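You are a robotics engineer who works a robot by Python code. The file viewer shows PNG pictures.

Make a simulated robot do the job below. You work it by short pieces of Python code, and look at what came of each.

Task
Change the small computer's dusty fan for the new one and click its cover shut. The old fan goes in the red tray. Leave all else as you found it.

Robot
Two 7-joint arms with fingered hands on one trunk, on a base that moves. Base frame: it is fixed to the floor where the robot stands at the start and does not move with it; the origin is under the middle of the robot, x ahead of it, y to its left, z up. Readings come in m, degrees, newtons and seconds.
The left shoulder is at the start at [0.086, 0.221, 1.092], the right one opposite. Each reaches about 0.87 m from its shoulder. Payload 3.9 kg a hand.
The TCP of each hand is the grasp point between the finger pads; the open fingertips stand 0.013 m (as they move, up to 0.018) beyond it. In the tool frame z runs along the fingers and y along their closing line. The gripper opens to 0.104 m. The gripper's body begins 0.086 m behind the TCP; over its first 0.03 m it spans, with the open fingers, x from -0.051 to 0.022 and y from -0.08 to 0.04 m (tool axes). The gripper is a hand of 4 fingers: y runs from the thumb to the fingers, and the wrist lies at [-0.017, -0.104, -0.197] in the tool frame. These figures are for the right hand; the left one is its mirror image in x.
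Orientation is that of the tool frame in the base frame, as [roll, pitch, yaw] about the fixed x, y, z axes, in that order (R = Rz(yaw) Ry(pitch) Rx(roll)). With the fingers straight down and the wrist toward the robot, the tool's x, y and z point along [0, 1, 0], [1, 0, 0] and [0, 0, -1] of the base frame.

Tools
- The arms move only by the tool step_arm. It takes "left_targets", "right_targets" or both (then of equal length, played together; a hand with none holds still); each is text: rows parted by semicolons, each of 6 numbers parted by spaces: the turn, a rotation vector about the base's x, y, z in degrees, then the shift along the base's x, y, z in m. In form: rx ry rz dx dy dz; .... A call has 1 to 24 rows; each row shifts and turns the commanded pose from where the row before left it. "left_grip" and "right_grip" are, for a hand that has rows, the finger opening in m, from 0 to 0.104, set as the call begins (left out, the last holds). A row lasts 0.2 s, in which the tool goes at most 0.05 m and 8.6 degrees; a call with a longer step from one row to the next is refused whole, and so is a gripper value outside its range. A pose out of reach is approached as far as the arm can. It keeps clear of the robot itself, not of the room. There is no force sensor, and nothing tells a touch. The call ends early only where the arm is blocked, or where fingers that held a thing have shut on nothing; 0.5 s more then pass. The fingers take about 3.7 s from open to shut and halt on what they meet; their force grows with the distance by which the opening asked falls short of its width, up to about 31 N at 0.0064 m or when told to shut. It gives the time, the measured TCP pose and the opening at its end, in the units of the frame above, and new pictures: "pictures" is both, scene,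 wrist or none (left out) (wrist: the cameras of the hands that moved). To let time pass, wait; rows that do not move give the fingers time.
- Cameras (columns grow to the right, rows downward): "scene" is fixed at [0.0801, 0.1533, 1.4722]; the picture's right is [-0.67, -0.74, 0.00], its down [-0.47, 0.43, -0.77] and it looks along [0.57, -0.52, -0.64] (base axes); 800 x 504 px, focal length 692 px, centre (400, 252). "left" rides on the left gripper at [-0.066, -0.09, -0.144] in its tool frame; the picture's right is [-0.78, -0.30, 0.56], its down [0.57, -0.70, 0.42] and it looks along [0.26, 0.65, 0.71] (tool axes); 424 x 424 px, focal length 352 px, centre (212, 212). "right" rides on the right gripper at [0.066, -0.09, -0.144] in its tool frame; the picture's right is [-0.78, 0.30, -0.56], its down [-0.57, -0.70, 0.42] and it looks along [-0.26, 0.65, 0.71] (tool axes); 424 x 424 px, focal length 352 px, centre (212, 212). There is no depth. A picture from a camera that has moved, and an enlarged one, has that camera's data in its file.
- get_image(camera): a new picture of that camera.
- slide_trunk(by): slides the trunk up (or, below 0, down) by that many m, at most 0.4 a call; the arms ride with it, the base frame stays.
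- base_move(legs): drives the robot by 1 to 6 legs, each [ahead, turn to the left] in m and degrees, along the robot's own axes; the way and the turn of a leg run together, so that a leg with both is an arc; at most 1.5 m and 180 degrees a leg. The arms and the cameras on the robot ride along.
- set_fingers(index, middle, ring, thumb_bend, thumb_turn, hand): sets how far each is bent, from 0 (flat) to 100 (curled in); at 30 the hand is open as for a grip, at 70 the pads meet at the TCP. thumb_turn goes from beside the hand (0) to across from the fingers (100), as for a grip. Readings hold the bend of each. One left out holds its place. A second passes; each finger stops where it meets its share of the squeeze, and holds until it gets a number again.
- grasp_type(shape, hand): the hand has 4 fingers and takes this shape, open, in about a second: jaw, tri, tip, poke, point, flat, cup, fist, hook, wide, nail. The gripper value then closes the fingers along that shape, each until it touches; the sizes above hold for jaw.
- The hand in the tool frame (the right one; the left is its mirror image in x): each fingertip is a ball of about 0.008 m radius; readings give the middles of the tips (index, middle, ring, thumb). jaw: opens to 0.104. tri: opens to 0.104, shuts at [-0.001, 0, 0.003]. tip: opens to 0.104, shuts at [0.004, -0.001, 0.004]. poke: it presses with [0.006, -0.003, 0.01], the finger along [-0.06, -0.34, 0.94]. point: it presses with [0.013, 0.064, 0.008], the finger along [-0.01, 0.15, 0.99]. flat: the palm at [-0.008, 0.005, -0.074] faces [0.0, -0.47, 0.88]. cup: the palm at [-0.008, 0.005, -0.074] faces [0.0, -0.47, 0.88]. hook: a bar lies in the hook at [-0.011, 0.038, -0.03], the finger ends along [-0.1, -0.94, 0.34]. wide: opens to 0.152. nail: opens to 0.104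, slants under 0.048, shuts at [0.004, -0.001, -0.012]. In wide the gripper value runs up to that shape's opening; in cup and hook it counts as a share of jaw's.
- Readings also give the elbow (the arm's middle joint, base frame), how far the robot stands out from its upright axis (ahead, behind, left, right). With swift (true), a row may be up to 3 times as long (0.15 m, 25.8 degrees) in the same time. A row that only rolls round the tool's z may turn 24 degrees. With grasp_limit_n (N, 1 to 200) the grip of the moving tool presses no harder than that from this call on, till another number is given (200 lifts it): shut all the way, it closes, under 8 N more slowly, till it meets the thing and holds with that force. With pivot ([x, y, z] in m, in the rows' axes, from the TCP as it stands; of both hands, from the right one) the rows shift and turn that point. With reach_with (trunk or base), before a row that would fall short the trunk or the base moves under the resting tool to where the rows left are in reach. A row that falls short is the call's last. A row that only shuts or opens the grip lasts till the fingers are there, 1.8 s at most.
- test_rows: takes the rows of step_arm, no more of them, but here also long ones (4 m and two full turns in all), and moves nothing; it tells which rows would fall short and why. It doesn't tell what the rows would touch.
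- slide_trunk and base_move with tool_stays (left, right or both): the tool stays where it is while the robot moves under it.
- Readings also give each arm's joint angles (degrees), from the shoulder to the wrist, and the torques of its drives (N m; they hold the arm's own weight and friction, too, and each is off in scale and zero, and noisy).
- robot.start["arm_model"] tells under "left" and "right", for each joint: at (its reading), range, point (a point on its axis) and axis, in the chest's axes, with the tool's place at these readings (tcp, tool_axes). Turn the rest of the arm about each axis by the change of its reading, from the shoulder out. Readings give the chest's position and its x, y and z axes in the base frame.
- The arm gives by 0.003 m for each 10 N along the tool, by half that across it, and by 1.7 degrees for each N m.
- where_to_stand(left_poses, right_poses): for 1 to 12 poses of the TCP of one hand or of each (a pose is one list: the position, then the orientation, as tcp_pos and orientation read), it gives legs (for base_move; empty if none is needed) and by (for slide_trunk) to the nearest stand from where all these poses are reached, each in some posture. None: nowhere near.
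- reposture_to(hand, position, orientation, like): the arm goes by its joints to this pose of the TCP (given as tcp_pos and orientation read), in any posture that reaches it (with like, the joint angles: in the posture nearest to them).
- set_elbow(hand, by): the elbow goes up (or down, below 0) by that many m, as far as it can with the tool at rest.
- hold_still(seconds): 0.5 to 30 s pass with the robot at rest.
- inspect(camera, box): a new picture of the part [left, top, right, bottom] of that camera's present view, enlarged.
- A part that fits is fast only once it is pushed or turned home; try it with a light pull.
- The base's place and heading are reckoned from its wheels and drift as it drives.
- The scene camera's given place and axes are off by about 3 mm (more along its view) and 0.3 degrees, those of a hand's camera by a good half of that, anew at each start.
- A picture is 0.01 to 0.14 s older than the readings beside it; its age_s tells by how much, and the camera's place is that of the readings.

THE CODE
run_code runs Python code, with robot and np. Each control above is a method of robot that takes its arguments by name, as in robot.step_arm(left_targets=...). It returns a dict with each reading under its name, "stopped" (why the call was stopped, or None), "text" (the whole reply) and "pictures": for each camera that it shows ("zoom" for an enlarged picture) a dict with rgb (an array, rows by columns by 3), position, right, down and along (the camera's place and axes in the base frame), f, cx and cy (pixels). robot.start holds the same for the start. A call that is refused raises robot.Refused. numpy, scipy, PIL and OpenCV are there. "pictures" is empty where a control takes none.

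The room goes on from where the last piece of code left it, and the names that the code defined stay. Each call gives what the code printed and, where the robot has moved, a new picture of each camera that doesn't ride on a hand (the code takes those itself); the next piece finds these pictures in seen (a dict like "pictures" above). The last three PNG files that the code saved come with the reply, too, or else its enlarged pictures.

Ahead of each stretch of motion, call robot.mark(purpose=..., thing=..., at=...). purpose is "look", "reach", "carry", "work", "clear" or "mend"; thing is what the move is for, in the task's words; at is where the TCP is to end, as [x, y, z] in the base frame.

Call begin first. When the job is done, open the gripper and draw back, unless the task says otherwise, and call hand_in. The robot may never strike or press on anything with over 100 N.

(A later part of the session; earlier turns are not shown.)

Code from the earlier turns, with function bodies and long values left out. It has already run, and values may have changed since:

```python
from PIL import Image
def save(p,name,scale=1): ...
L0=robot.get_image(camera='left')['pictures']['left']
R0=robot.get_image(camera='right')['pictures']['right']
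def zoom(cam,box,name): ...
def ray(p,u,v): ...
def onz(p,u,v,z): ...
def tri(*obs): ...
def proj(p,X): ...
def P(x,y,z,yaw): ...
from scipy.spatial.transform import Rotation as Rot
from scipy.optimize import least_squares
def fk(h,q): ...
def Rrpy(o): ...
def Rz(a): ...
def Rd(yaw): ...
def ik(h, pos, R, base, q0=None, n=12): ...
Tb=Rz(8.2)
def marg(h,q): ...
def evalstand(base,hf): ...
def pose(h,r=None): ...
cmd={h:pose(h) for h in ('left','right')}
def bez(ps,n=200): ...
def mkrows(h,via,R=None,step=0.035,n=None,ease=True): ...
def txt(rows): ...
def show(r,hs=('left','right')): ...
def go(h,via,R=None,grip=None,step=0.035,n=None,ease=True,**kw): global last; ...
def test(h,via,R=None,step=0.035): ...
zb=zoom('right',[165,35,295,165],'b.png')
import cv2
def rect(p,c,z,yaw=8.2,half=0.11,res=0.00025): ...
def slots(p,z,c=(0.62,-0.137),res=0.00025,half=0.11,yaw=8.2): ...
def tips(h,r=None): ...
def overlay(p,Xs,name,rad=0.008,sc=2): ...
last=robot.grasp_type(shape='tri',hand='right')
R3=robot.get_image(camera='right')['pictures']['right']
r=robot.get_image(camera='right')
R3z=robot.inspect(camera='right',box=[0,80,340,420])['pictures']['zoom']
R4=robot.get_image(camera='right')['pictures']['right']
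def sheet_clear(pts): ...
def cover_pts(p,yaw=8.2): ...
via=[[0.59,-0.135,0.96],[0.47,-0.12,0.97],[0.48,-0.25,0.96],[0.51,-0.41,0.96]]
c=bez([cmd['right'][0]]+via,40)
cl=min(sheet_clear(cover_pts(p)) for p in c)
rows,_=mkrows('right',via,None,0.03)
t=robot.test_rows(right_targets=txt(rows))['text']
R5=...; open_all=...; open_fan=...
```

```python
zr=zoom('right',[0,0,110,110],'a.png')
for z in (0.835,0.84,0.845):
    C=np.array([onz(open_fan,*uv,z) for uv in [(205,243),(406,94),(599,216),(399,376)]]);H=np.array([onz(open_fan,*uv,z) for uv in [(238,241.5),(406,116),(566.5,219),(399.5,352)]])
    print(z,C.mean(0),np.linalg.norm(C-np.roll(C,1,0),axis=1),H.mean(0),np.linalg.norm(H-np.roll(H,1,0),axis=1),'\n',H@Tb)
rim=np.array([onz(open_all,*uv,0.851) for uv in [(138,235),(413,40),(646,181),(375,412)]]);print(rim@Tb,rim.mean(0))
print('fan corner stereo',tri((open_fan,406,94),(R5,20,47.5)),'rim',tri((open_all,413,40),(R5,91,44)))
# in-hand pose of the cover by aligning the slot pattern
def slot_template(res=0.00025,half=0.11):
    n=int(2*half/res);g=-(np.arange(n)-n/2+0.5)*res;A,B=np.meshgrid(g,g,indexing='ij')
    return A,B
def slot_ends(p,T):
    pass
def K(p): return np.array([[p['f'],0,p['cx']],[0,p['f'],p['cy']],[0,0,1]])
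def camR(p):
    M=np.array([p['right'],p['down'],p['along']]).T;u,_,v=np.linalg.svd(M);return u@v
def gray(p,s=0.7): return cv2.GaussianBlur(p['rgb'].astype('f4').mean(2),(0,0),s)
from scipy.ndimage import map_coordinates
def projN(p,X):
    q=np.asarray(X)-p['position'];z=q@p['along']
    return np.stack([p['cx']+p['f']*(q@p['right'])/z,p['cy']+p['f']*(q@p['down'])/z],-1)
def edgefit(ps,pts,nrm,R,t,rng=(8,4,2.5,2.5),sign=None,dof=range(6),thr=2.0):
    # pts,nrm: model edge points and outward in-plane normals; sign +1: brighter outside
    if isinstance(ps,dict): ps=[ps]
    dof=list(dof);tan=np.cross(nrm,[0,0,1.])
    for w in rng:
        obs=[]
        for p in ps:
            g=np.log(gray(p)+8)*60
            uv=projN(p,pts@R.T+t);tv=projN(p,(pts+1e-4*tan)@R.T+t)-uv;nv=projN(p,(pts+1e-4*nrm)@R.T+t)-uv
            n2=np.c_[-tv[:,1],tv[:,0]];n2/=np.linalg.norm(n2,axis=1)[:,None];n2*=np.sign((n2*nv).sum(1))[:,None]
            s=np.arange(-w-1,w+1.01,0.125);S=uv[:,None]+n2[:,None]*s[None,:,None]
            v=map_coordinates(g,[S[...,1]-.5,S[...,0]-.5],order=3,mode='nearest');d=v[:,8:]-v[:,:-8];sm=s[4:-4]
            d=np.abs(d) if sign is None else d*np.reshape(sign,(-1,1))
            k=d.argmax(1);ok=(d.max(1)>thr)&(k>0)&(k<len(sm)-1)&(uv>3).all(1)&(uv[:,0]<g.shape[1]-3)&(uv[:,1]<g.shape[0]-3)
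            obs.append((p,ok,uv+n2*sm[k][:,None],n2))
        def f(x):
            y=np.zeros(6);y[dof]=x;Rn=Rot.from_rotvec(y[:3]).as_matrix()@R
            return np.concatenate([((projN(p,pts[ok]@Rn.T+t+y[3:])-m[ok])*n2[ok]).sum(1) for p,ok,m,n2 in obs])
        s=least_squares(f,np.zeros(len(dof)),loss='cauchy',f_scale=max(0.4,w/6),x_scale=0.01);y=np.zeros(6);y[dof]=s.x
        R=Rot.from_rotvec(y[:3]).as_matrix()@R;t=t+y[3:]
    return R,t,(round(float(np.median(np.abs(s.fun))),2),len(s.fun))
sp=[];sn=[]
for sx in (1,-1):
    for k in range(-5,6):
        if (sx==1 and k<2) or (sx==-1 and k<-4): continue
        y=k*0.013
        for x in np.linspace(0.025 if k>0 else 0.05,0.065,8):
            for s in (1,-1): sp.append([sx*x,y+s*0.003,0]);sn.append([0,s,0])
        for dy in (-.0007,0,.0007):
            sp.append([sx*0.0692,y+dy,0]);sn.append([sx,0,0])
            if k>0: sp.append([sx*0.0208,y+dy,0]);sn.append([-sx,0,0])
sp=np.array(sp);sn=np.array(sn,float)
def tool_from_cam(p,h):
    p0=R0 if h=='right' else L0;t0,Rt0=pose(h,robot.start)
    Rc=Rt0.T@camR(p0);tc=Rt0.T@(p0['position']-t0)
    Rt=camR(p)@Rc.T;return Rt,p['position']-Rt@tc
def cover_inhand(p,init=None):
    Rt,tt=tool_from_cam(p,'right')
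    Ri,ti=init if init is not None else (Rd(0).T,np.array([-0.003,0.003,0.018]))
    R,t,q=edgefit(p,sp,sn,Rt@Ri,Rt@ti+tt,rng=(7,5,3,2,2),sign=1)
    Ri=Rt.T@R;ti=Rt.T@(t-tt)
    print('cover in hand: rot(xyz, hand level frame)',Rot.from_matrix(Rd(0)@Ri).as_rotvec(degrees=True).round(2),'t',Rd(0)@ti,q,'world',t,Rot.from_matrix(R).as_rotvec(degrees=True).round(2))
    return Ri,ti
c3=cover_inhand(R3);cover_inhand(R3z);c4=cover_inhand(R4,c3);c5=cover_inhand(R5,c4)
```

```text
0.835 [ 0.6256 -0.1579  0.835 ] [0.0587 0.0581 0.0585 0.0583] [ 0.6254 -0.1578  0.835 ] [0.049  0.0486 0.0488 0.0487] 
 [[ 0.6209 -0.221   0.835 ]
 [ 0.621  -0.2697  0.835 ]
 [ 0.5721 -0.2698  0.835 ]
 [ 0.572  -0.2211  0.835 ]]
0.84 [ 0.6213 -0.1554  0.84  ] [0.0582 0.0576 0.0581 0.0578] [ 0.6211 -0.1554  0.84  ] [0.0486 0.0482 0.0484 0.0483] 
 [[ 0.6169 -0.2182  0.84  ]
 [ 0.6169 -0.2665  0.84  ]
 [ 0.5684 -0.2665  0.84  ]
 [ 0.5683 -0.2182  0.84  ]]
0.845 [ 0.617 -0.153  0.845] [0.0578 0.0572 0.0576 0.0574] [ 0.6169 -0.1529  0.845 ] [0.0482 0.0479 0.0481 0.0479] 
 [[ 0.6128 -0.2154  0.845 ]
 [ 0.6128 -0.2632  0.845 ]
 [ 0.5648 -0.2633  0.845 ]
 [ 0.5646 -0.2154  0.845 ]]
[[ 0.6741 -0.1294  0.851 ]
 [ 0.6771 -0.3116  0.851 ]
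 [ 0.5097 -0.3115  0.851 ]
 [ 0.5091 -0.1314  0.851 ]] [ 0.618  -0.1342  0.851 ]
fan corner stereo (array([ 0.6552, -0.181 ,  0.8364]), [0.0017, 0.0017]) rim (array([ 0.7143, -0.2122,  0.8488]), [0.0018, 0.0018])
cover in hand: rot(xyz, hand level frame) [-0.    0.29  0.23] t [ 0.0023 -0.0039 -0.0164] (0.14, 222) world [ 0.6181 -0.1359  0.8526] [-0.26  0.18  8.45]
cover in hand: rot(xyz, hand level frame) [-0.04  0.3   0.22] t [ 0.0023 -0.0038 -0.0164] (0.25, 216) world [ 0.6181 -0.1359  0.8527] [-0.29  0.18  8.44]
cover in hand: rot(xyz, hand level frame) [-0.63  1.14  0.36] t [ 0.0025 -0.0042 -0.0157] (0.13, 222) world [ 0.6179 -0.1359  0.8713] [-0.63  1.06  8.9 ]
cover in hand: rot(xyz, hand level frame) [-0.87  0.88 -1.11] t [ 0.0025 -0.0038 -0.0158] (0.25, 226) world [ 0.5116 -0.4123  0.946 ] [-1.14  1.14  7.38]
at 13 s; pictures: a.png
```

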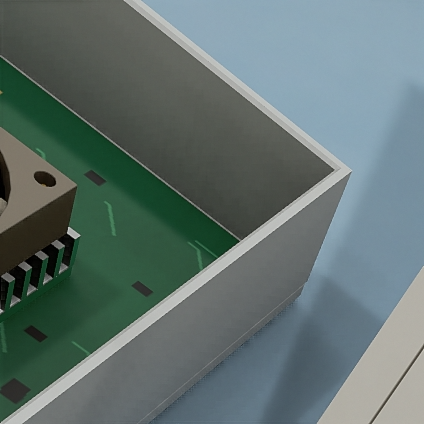

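```python
via=[[0.59,-0.06,1.0],[0.6178,-0.155,0.97],[0.6178,-0.155,0.885]]
rows,_=mkrows('left',via,Rd(8.3));t=robot.test_rows(left_targets=txt(rows))['text'];print(len(rows),t)
if 'every row' in t:
    robot.mark(purpose='reach',thing="the dusty fan",at=[0.6178,-0.155,0.836])
    last=robot.grasp_type(shape='tri',hand='left')
    go('left',via,Rd(8.3),grip=0.078)
    L1=robot.get_image(camera='left')['pictures']['left']; save(L1,'l.png',2)
    L1z=robot.inspect(camera='left',box=[120,170,340,390])['pictures']['zoom'];overlay(L1z,tips('left'),'a.png')
    cc=cover_inhand(robot.get_image(camera='right')['pictures']['right'],c5)
```

```text
12 every row is in reach
left fingertips at the last pose, as now bent (base frame): [[0.678, -0.158, 0.883], [0.675, -0.135, 0.882], [0.672, -0.112, 0.886], [0.558, -0.164, 0.885]]
t 16.7 stopped None chest [-0.001, -0.0004, 1.0846]
left [0.6165, -0.1565, 0.8858] [-179.8, -0.3, 98.4] w 0.0766 
  q [77.9, 7.4, -66.3, 74.0, 37.1, -91.3, 84.9] tq [17.31, 2.05, 8.59, 1.4, -1.41, 0.09, -0.11] 
  bend [40.0, 40.0, 95.0, 41.0, 99.0] tips [[-0.0104, 0.0469, 0.0044], [0.0115, 0.0464, 0.0033], [0.0294, -0.0072, -0.0549], [0.0002, -0.0482, 0.003]] elbow [0.3657, 0.1603, 1.0307]
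  cmd [ 0.6178 -0.155   0.885 ]
cover in hand: rot(xyz, hand level frame) [-0.41  1.11 -0.32] t [ 0.0025 -0.004  -0.0158] (0.25, 225) world [ 0.5124 -0.4123  0.9459] [-0.38  0.95  8.21]
at 17 s; pictures: scene, l.png, a.png
```

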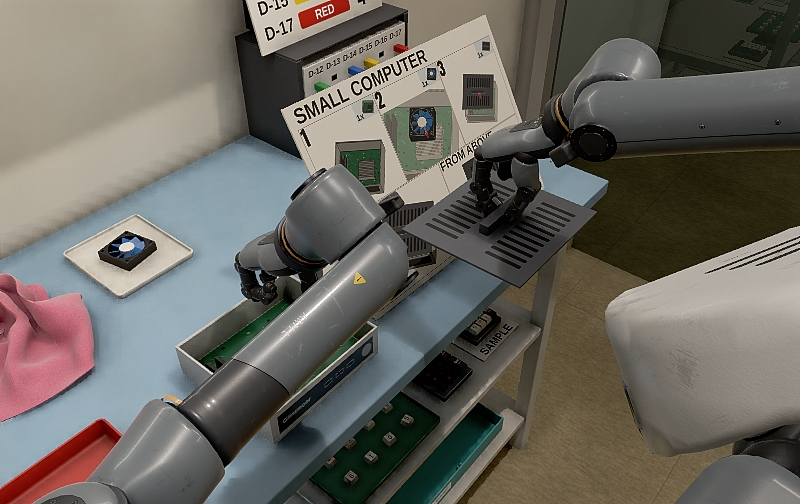

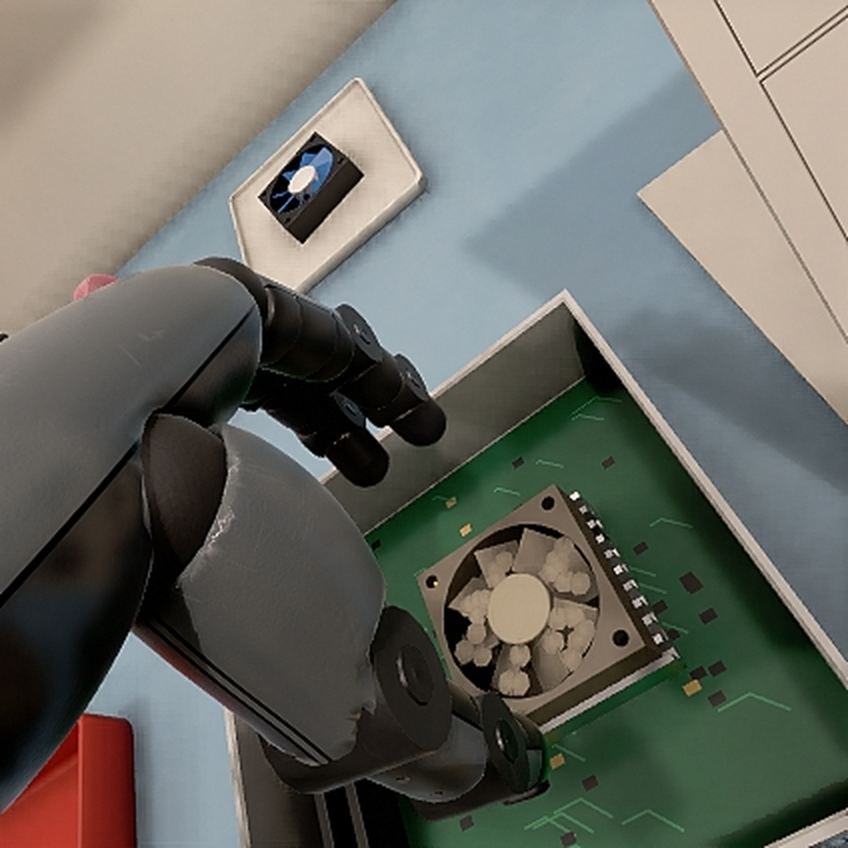

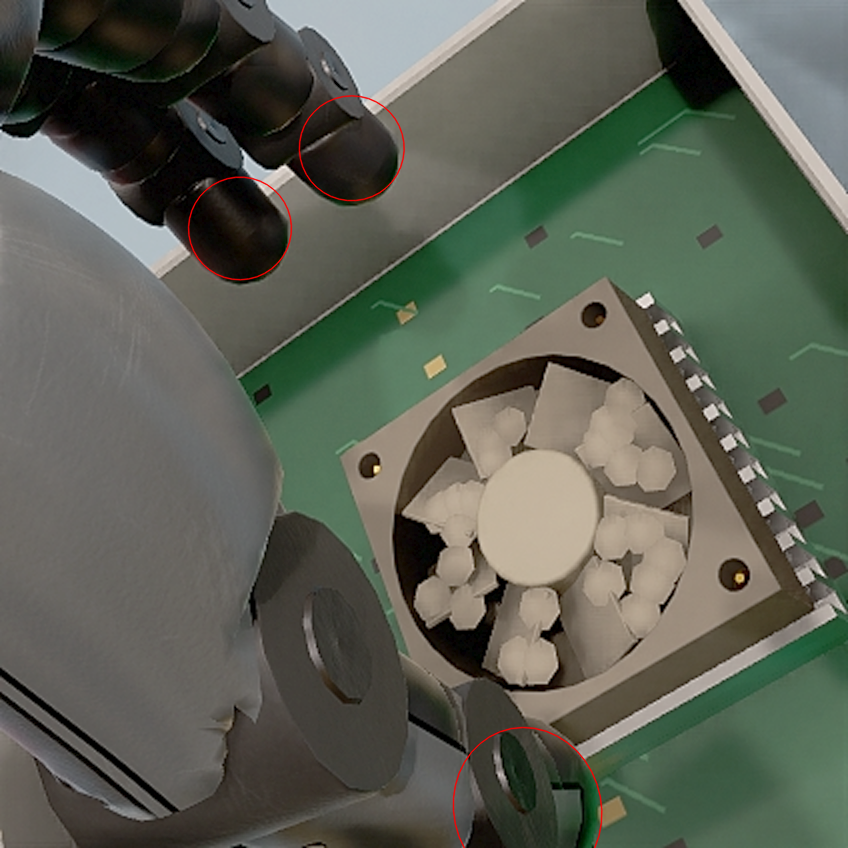

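```python
def fanmodel(a=0.029,hs=0.0242,hr=0.0023,br=0.026,holes=((1,1),(1,-1),(-1,-1),(-1,1)),keep=None):
    P_=[];N_=[]
    for nx,ny in ((1,0),(0,1),(-1,0),(0,-1)):
        for s in np.linspace(-a+0.002,a-0.002,20): P_.append([nx*a-ny*s,ny*a+nx*s,0]);N_.append([nx,ny,0])
    for t in np.linspace(0,2*np.pi,60,endpoint=False): P_.append([br*np.cos(t),br*np.sin(t),0]);N_.append([np.cos(t),np.sin(t),0])
    for sx,sy in holes:
        for t in np.linspace(0,2*np.pi,16,endpoint=False): P_.append([sx*hs+hr*np.cos(t),sy*hs+hr*np.sin(t),0]);N_.append([np.cos(t),np.sin(t),0])
    P_=np.array(P_);N_=np.array(N_,float)
    if keep is not None: k=keep(P_);P_=P_[k];N_=N_[k]
    return P_,N_
def drawpts(p,X,name,sc=2,gam=0.7):
    im=cv2.resize(p['rgb'],None,fx=sc,fy=sc,interpolation=cv2.INTER_CUBIC);im=(255*(im/255.)**gam).astype('u1')
    for u in projN(p,X)*sc: cv2.circle(im,tuple(int(v) for v in np.round((u-.5)*16)),20,(255,0,0),-1,cv2.LINE_AA,4)
    Image.fromarray(im).save(name)
best=None
for a in (0.0288,0.029,0.0292):
  for br in (0.0258,0.026,0.0262):
    for hr in (0.0022,0.0024):
      for hs in (0.024,0.0242):
        Pm,Nm=fanmodel(a,hs,hr,br);R,t,q=edgefit(open_fan,Pm,Nm,Rz(8.2),np.array([0.6223,-0.156,0.8386]),rng=(4,3),dof=[0,1,2,3,4])
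        if best is None or q[0]<best[0][0]: best=(q,a,hs,hr,br,t,Rot.from_matrix(R).as_rotvec(degrees=True))
print(best);FD=best[1:5]
Pm,Nm=fanmodel(*FD,keep=lambda P:~((P[:,0]<0.003)&(P[:,1]>0.008)))
H=np.array([onz(L1z,u/2,v/2,0.8386) for u,v in [(371,465),(594,315),(734,575)]]);print(H,np.linalg.norm(np.diff(H,axis=0),axis=1))
Rf1,tf1,q=edgefit(L1z,Pm,Nm,Rz(8.2),(H[0]+H[2])/2,rng=(5,3,2,2));print(tf1,Rot.from_matrix(Rf1).as_rotvec(degrees=True),q)
drawpts(L1z,Pm@Rf1.T+tf1,'a.png')
new_s=zoom('scene',[62,210,195,294],'b.png')
new_l=zoom('left',[110,45,200,135],'c.png')
S1=seen['scene']
```

```text
((0.19, 181), 0.0292, 0.0242, 0.0022, 0.0258, array([ 0.6222, -0.156 ,  0.8386]), array([ 0.0737, -0.2623,  8.3897]))
[[ 0.6369 -0.1282  0.8386]
 [ 0.644  -0.1744  0.8386]
 [ 0.5975 -0.1815  0.8386]] [0.0467 0.047 ]
[ 0.6195 -0.1524  0.833 ] [ 0.1254 -0.1495  8.7254] (0.13, 146)
at 17 s; pictures: a.png, b.png, c.png
```

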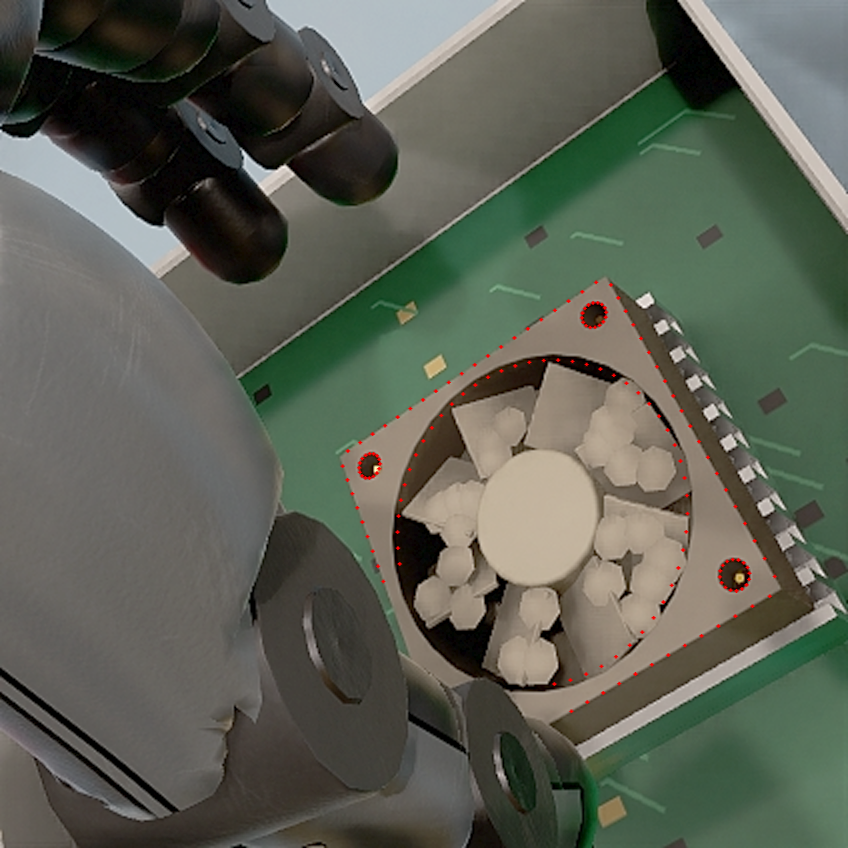

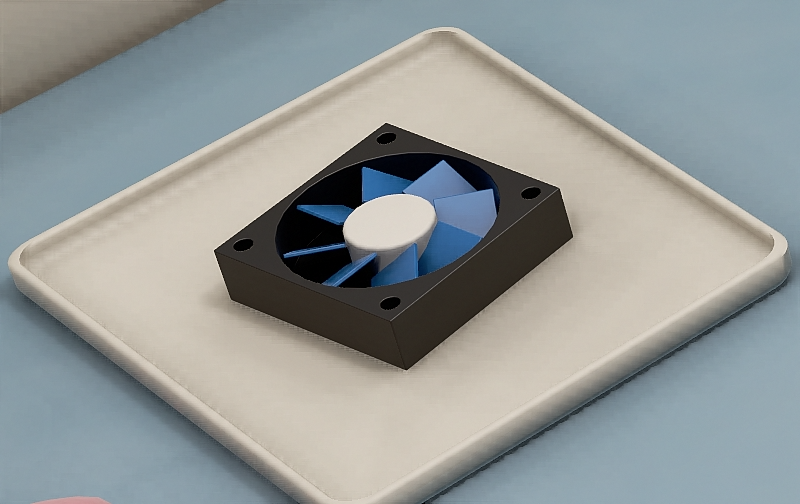

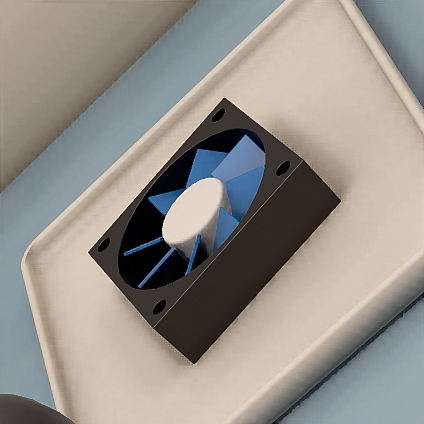

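```python
def rimmodel(ax,ay,keep=None):
    P_=[];N_=[]
    for s in np.linspace(-.97,.97,50):
        for g in (1,-1):
            P_+= [[g*ax,s*ay,0],[s*ax,g*ay,0]];N_+=[[g,0,0],[0,g,0]]
    P_=np.array(P_);N_=np.array(N_,float)
    if keep is not None:k=keep(P_);P_=P_[k];N_=N_[k]
    return P_,N_
i1=rect(open_all,(0.619,-0.135),0.851,8.3);i2=rect(L1,(0.619,-0.135),0.848,8.6)
Image.fromarray(np.hstack([i1,i2])).save('a.png')
i1=rect(open_fan,(0.6222,-0.156),0.8386,8.39,half=0.04,res=0.0001);i2=rect(L1z,tf1,tf1[2],8.72,half=0.04,res=0.0001)
Image.fromarray(np.hstack([i1,i2])).save('b.png')
print(tri((open_all,413,40),(L1,283,144.5)),tri((R5,91,44),(L1,283,144.5)))
print(tri((open_fan,406,116),(L1z,297,157.5)),tri((zr,45,178.5),(L1z,297,157.5)),tri((zr,45,178.5),(open_fan,406,116)))
for a,b,c_ in (((387,138),(218,115),(293,187)),((531,193),(283,168),(285,262)),((389,303),(159,307),(185,195)),((243,245),(104,244),(199,121))):
    print('new',tri((new_s,*a),(new_l,*b),(zb,*c_)))
```

```text
(array([ 0.7066, -0.2085,  0.8552]), [0.0026, 0.0026]) (array([ 0.7212, -0.207 ,  0.8385]), [0.0017, 0.0017])
(array([ 0.644 , -0.1746,  0.8423]), [0.002, 0.002]) (array([ 0.65  , -0.1732,  0.8309]), [0.0021, 0.0021]) (array([ 0.6496, -0.1771,  0.8362]), [0.0018, 0.0018])
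new (array([ 0.9735, -0.0991,  0.8218]), [0.0045, 0.0043, 0.0026])
new (array([ 0.9282, -0.1157,  0.8218]), [0.0044, 0.0039, 0.0023])
new (array([ 0.9124, -0.0707,  0.8212]), [0.0045, 0.0038, 0.0024])
new (array([ 0.9579, -0.054 ,  0.821 ]), [0.0045, 0.004, 0.0025])
at 17 s; pictures: a.png, b.png
```

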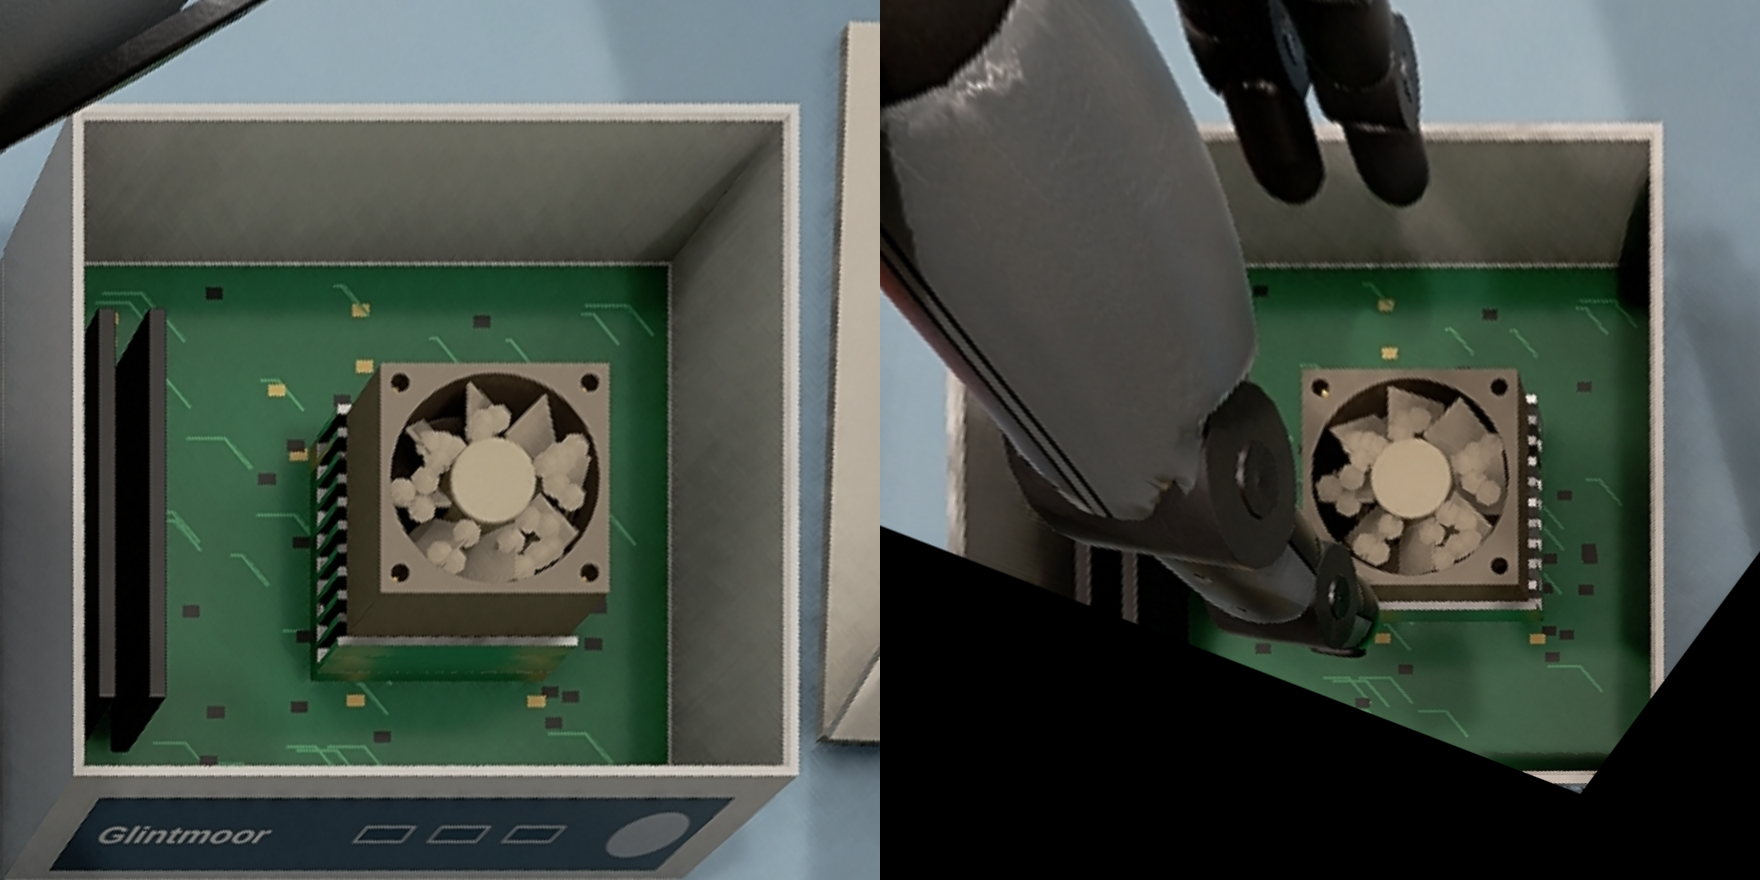

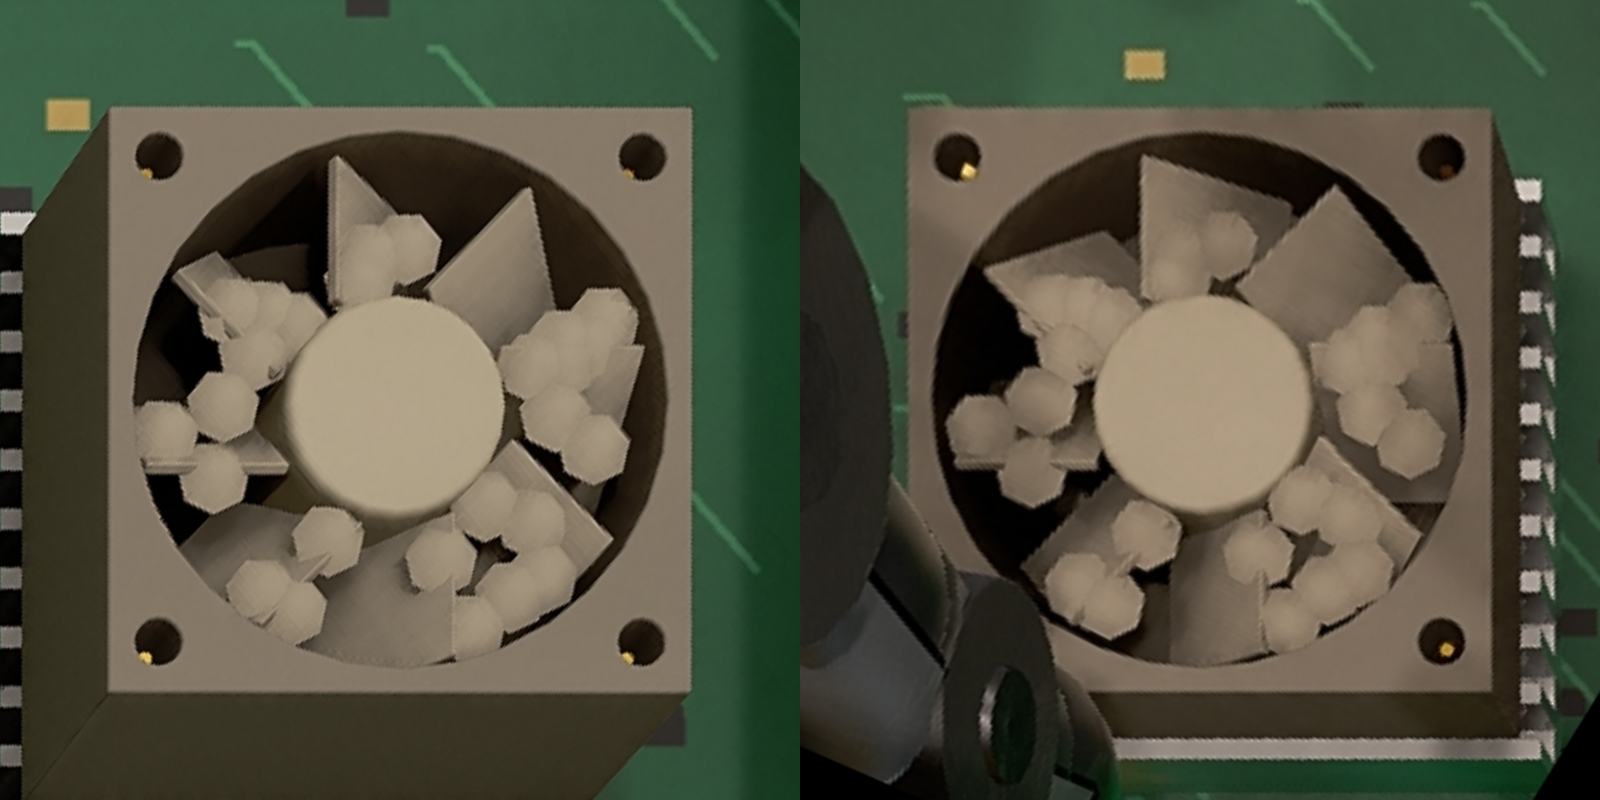

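```python
FD=(0.0292,0.0242,0.0023,0.0267)
L1read=dict(last)
cmd['left']=(pose('left')[0],Rd(8.35))
go('left',[[0.6187,-0.1532,0.87],[0.6187,-0.1532,0.8330]],Rd(8.6),n=6)
L2=robot.get_image(camera='left')['pictures']['left']; save(L2,'l.png',2)
L2z=robot.inspect(camera='left',box=[130,180,330,380])['pictures']['zoom']
Pm,Nm=fanmodel(*FD,keep=lambda P:~((P[:,0]<0.003)&(P[:,1]>0.008)))
Rf1,tf1,q=edgefit(L1z,Pm,Nm,Rf1,tf1,rng=(3,2,2));print(tf1,Rot.from_matrix(Rf1).as_rotvec(degrees=True),q)
Ph,Nh=fanmodel(*FD,keep=lambda P:P[:,1]<0.0+0.45*P[:,0])
Rf2,tf2,q=edgefit(L2z,Ph,Nh,Rf1,tf1,rng=(8,5,3,2,2));print(tf2,Rot.from_matrix(Rf2).as_rotvec(degrees=True),q)
drawpts(L2z,Ph@Rf2.T+tf2,'a.png')
p=robot.inspect(camera='right',box=[0,0,110,110])['pictures']['zoom'];overlay(p,tips('left'),'b.png')
```

```text
t 18.2 stopped None chest [-0.001, -0.0003, 1.0846]
left [0.6199, -0.1535, 0.833] [-179.8, -0.3, 98.3] w 0.0766 
  q [73.5, 6.6, -69.6, 71.8, 33.7, -86.6, 86.1] tq [17.05, 1.23, 8.11, 1.54, -1.36, 0.12, -0.13] 
  bend [40.0, 40.0, 95.0, 41.0, 99.0] tips [[-0.0104, 0.0469, 0.0044], [0.0115, 0.0464, 0.0033], [0.0294, -0.0072, -0.0549], [0.0002, -0.0482, 0.003]] elbow [0.3592, 0.1616, 1.0071]
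  cmd [ 0.6187 -0.1532  0.833 ]
[ 0.6196 -0.1523  0.8328] [ 0.0856 -0.1258  8.7398] (0.15, 154)
[ 0.627  -0.1476  0.8198] [-2.6075 -9.5651  6.3034] (0.33, 55)
at 18 s; pictures: scene, l.png, a.png, b.png
```

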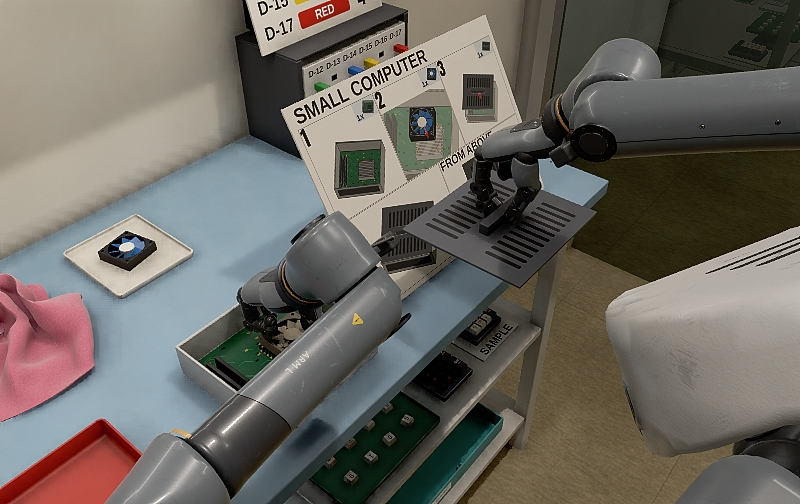

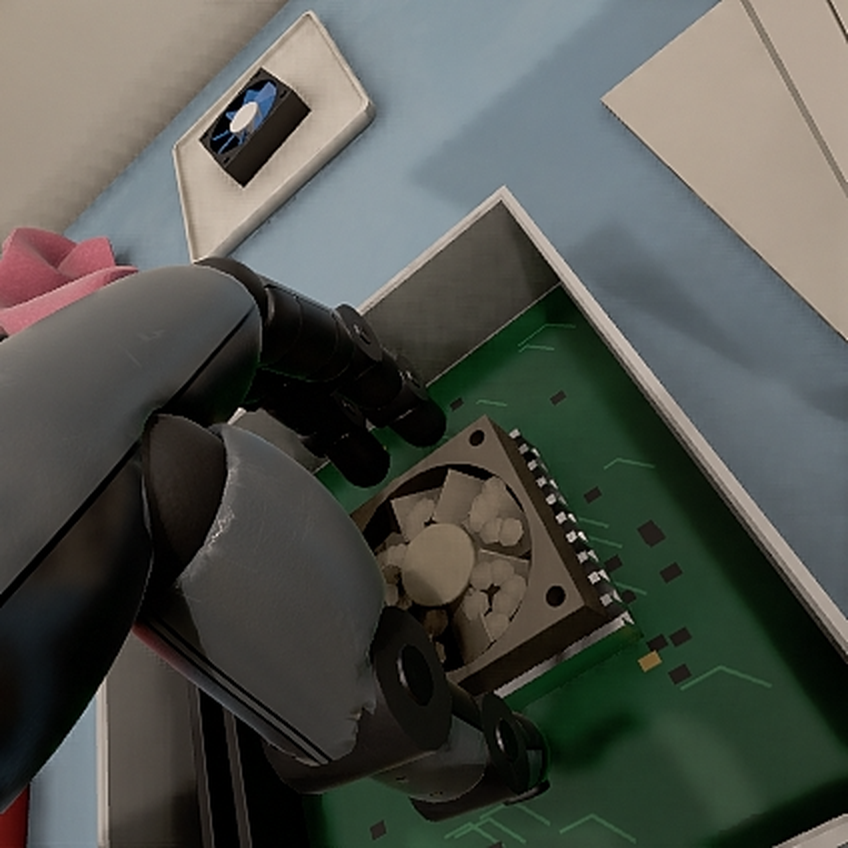

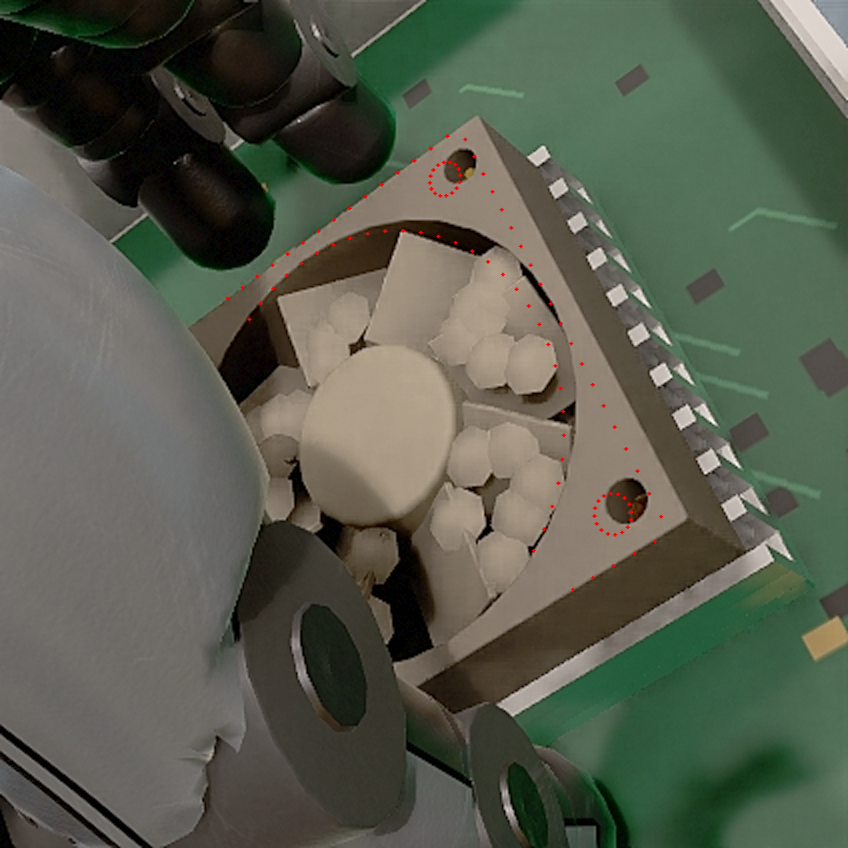

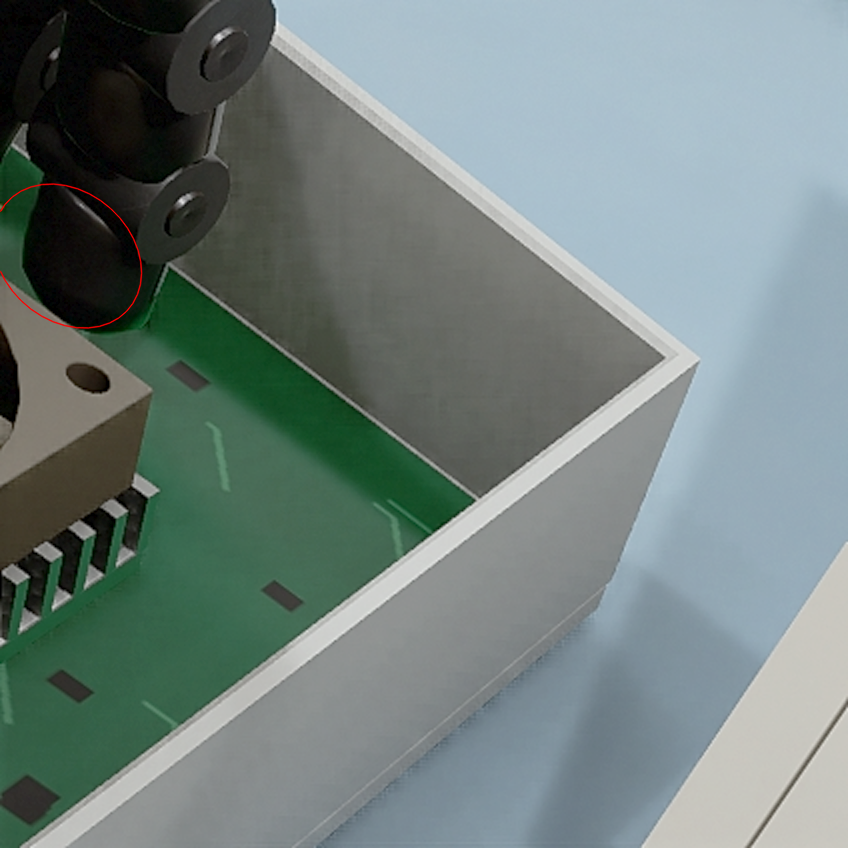

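```python
def init_from(p,uvs,Ms,R,t):
    f=lambda x:(projN(p,np.array(Ms)@(Rz(x[3])@R).T+x[:3])-np.array(uvs)).ravel()
    s=least_squares(f,np.r_[t,0]);return Rz(s.x[3])@R,s.x[:3]
hs=FD[1]
Ri,ti=init_from(L2z,[(230,82.5),(313.5,250)],[[hs,-hs,0],[-hs,-hs,0]],Rf1,tf1)
Ph,Nh=fanmodel(*FD,keep=lambda P:P[:,1]<0.004+0.2*P[:,0])
Rf2,tf2,q=edgefit(L2z,Ph,Nh,Ri,ti,rng=(4,3,2,2));print(tf2,Rot.from_matrix(Rf2).as_rotvec(degrees=True),q)
drawpts(L2z,Ph@Rf2.T+tf2,'a.png')
print(L1z['position'],L2z['position'],tool_from_cam(L1z,'left')[1],tool_from_cam(L2z,'left')[1])
print(tri((L1z,297,157.5),(L2z,230,82.5)),tri((L1z,367,287.5),(L2z,313.5,250)))
p=robot.inspect(camera='scene',box=[205,285,338,369])['pictures']['zoom'];overlay(p,tips('left'),'b.png',sc=1.5)
for r in (L1read,last):
    p_,R_,_=fk('left',r['left_joint angles']);print(p_+r['chest position'],r['left_tcp_pos'],r['robot x, y, heading'],r['chest axes'])
```

```text
[ 0.6199 -0.1547  0.834 ] [0.1226 0.4937 8.8255] (0.14, 106)
[ 0.5382 -0.2342  1.028 ] [ 0.5425 -0.2316  0.9746] [ 0.6159 -0.1549  0.8842] [ 0.6202 -0.1526  0.8307]
(array([ 0.6469, -0.1741,  0.8341]), [0.0012, 0.0012]) (array([ 0.601 , -0.1799,  0.8294]), [0.0012, 0.0012])
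[ 0.6149 -0.1571  0.8871] [0.6165, -0.1565, 0.8858] [-0.0018, 0.0021, 0.0] [[1.0, 0.0001, -0.0004], [-0.0001, 1.0, 0.0005], [0.0004, -0.0005, 1.0]]
[ 0.6185 -0.1528  0.835 ] [0.6199, -0.1535, 0.833] [-0.0018, 0.0021, 0.0] [[1.0, 0.0, -0.0004], [0.0, 1.0, 0.0004], [0.0004, -0.0004, 1.0]]
at 18 s; pictures: a.png, b.png
```

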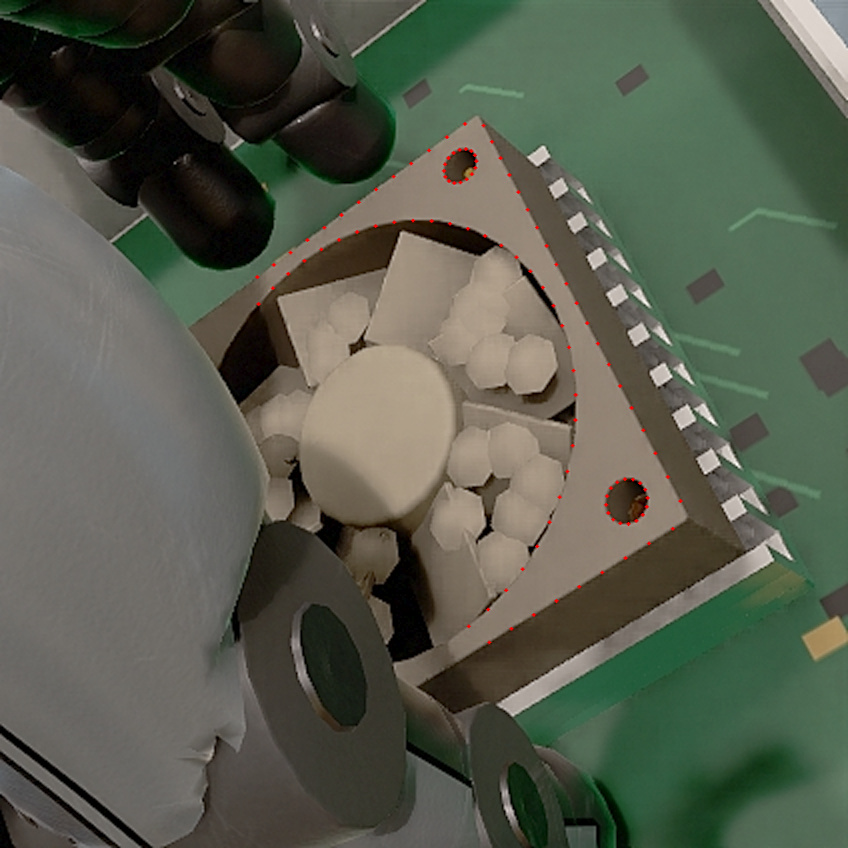

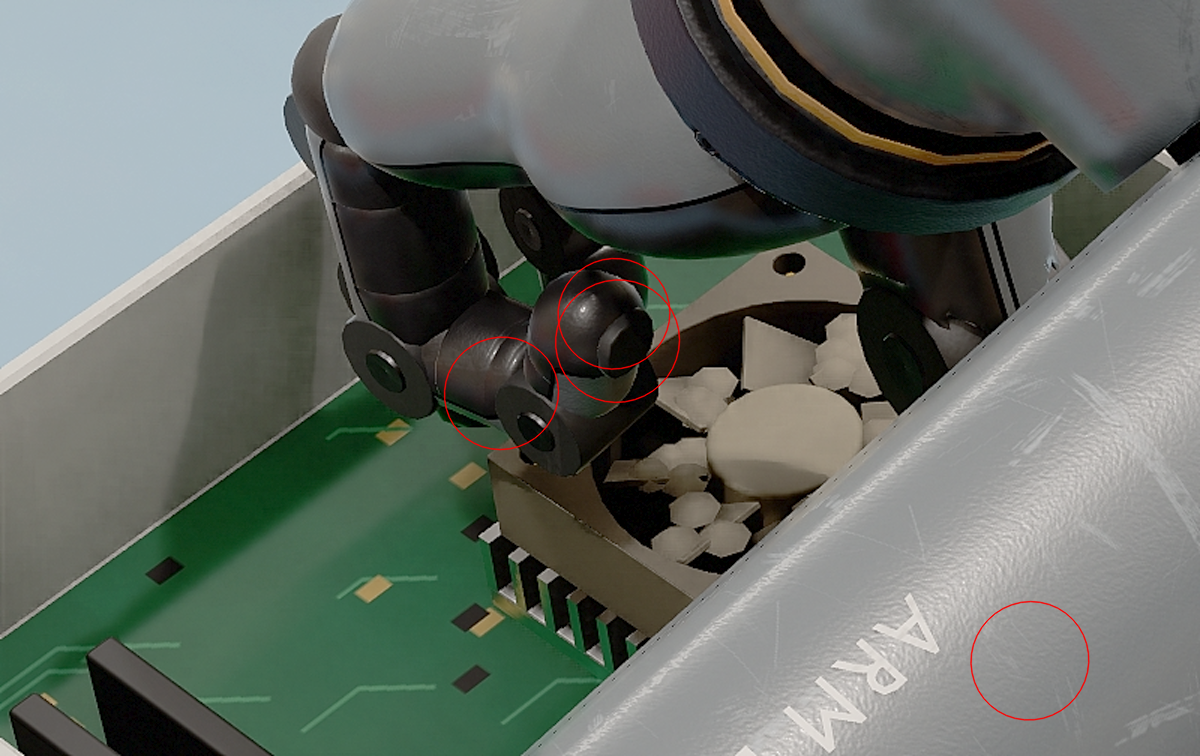

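```python
p0=cmd['left'][0]+[-0.001,-0.0008,0]
go('left',[p0],grip=0.0,n=5,grasp_limit_n=22)
L3=robot.get_image(camera='left')['pictures']['left'];old_read=dict(last);old_cmd=cmd['left']
L3z=robot.inspect(camera='left',box=[130,180,330,380])['pictures']['zoom']
L3b=robot.inspect(camera='left',box=[184,140,424,380])['pictures']['zoom']
save(L3z,'a.png',2)
if 0.05<last['left_gripper_width']<0.062:
    robot.mark(purpose='work',thing="the dusty fan",at=list(p0+[0,0,0.045]))
    go('left',[p0+[0,0,0.045]],n=10)
    L4=robot.get_image(camera='left')['pictures']['left']; save(L4,'l.png',2);L4read=dict(last)
    L4z=robot.inspect(camera='left',box=[130,180,330,380])['pictures']['zoom']
    L4b=robot.inspect(camera='left',box=[184,170,424,410])['pictures']['zoom']; save(L4b,'b.png',2)
```

```text
t 20.8 stopped None chest [-0.0005, -0.0002, 1.0846]
left [0.6201, -0.1537, 0.8328] [-179.9, -0.3, 98.4] w 0.05 
  q [73.4, 6.6, -69.6, 71.8, 33.5, -86.7, 86.2] tq [17.32, 0.68, 8.3, 2.81, -0.82, -0.04, -0.23] 
  bend [52.0, 52.0, 100.0, 49.0, 100.0] tips [[-0.0099, 0.0316, 0.0051], [0.0111, 0.0298, 0.0044], [0.0303, -0.0051, -0.0641], [-0.0001, -0.0381, 0.0029]] elbow [0.3592, 0.1616, 1.0071]
  cmd [ 0.6177 -0.154   0.833 ]
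at 21 s; pictures: scene, a.png
```

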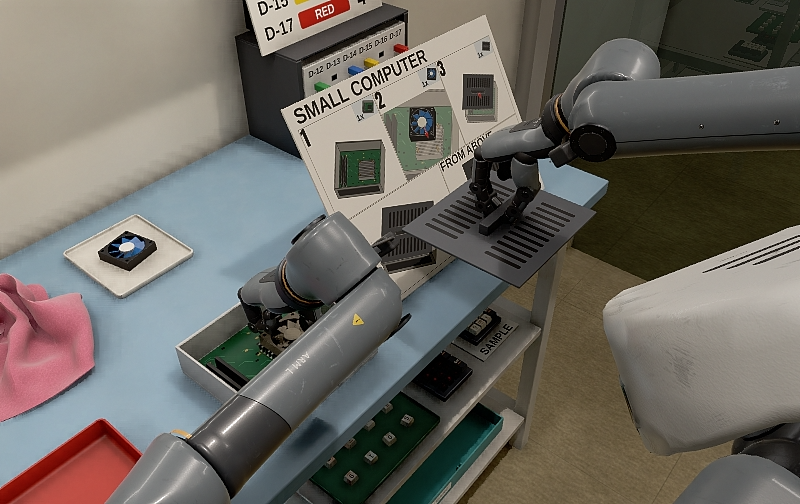

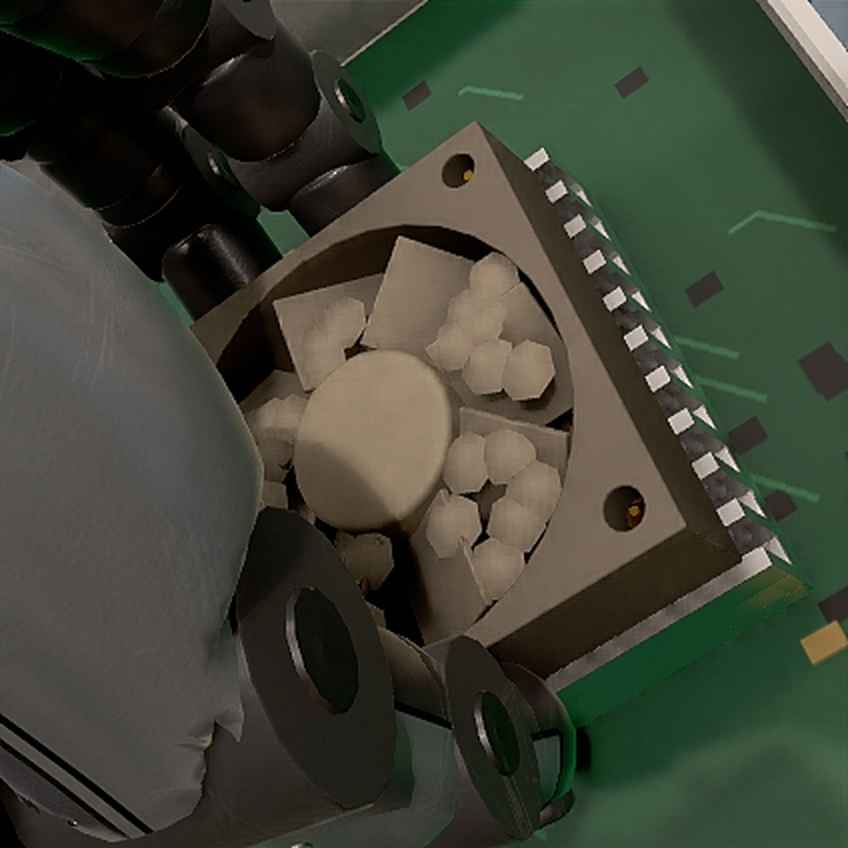

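```python
robot.mark(purpose='work',thing="the dusty fan",at=list(p0+[0,0,0.045]))
go('left',[p0+[0,0,0.045]],n=10)
L4=robot.get_image(camera='left')['pictures']['left']; save(L4,'l.png',2);L4read=dict(last)
L4z=robot.inspect(camera='left',box=[130,180,330,380])['pictures']['zoom']
L4b=robot.inspect(camera='left',box=[184,170,424,410])['pictures']['zoom']; save(L4b,'b.png',2)
```

```text
t 23.1 stopped None chest [-0.001, -0.0002, 1.0848]
left [0.6206, -0.1529, 0.8765] [-179.8, -0.3, 98.3] w 0.0497 
  q [76.9, 7.8, -66.6, 74.0, 36.4, -90.5, 84.7] tq [18.12, 1.87, 8.77, 1.28, -1.27, -0.03, -0.2] 
  bend [52.0, 53.0, 100.0, 48.0, 100.0] tips [[-0.0106, 0.0299, 0.0037], [0.0111, 0.0298, 0.0044], [0.0303, -0.0051, -0.0641], [-0.0001, -0.0381, 0.0029]] elbow [0.3631, 0.163, 1.0278]
  cmd [ 0.6177 -0.154   0.878 ]
at 23 s; pictures: scene, l.png, b.png
```

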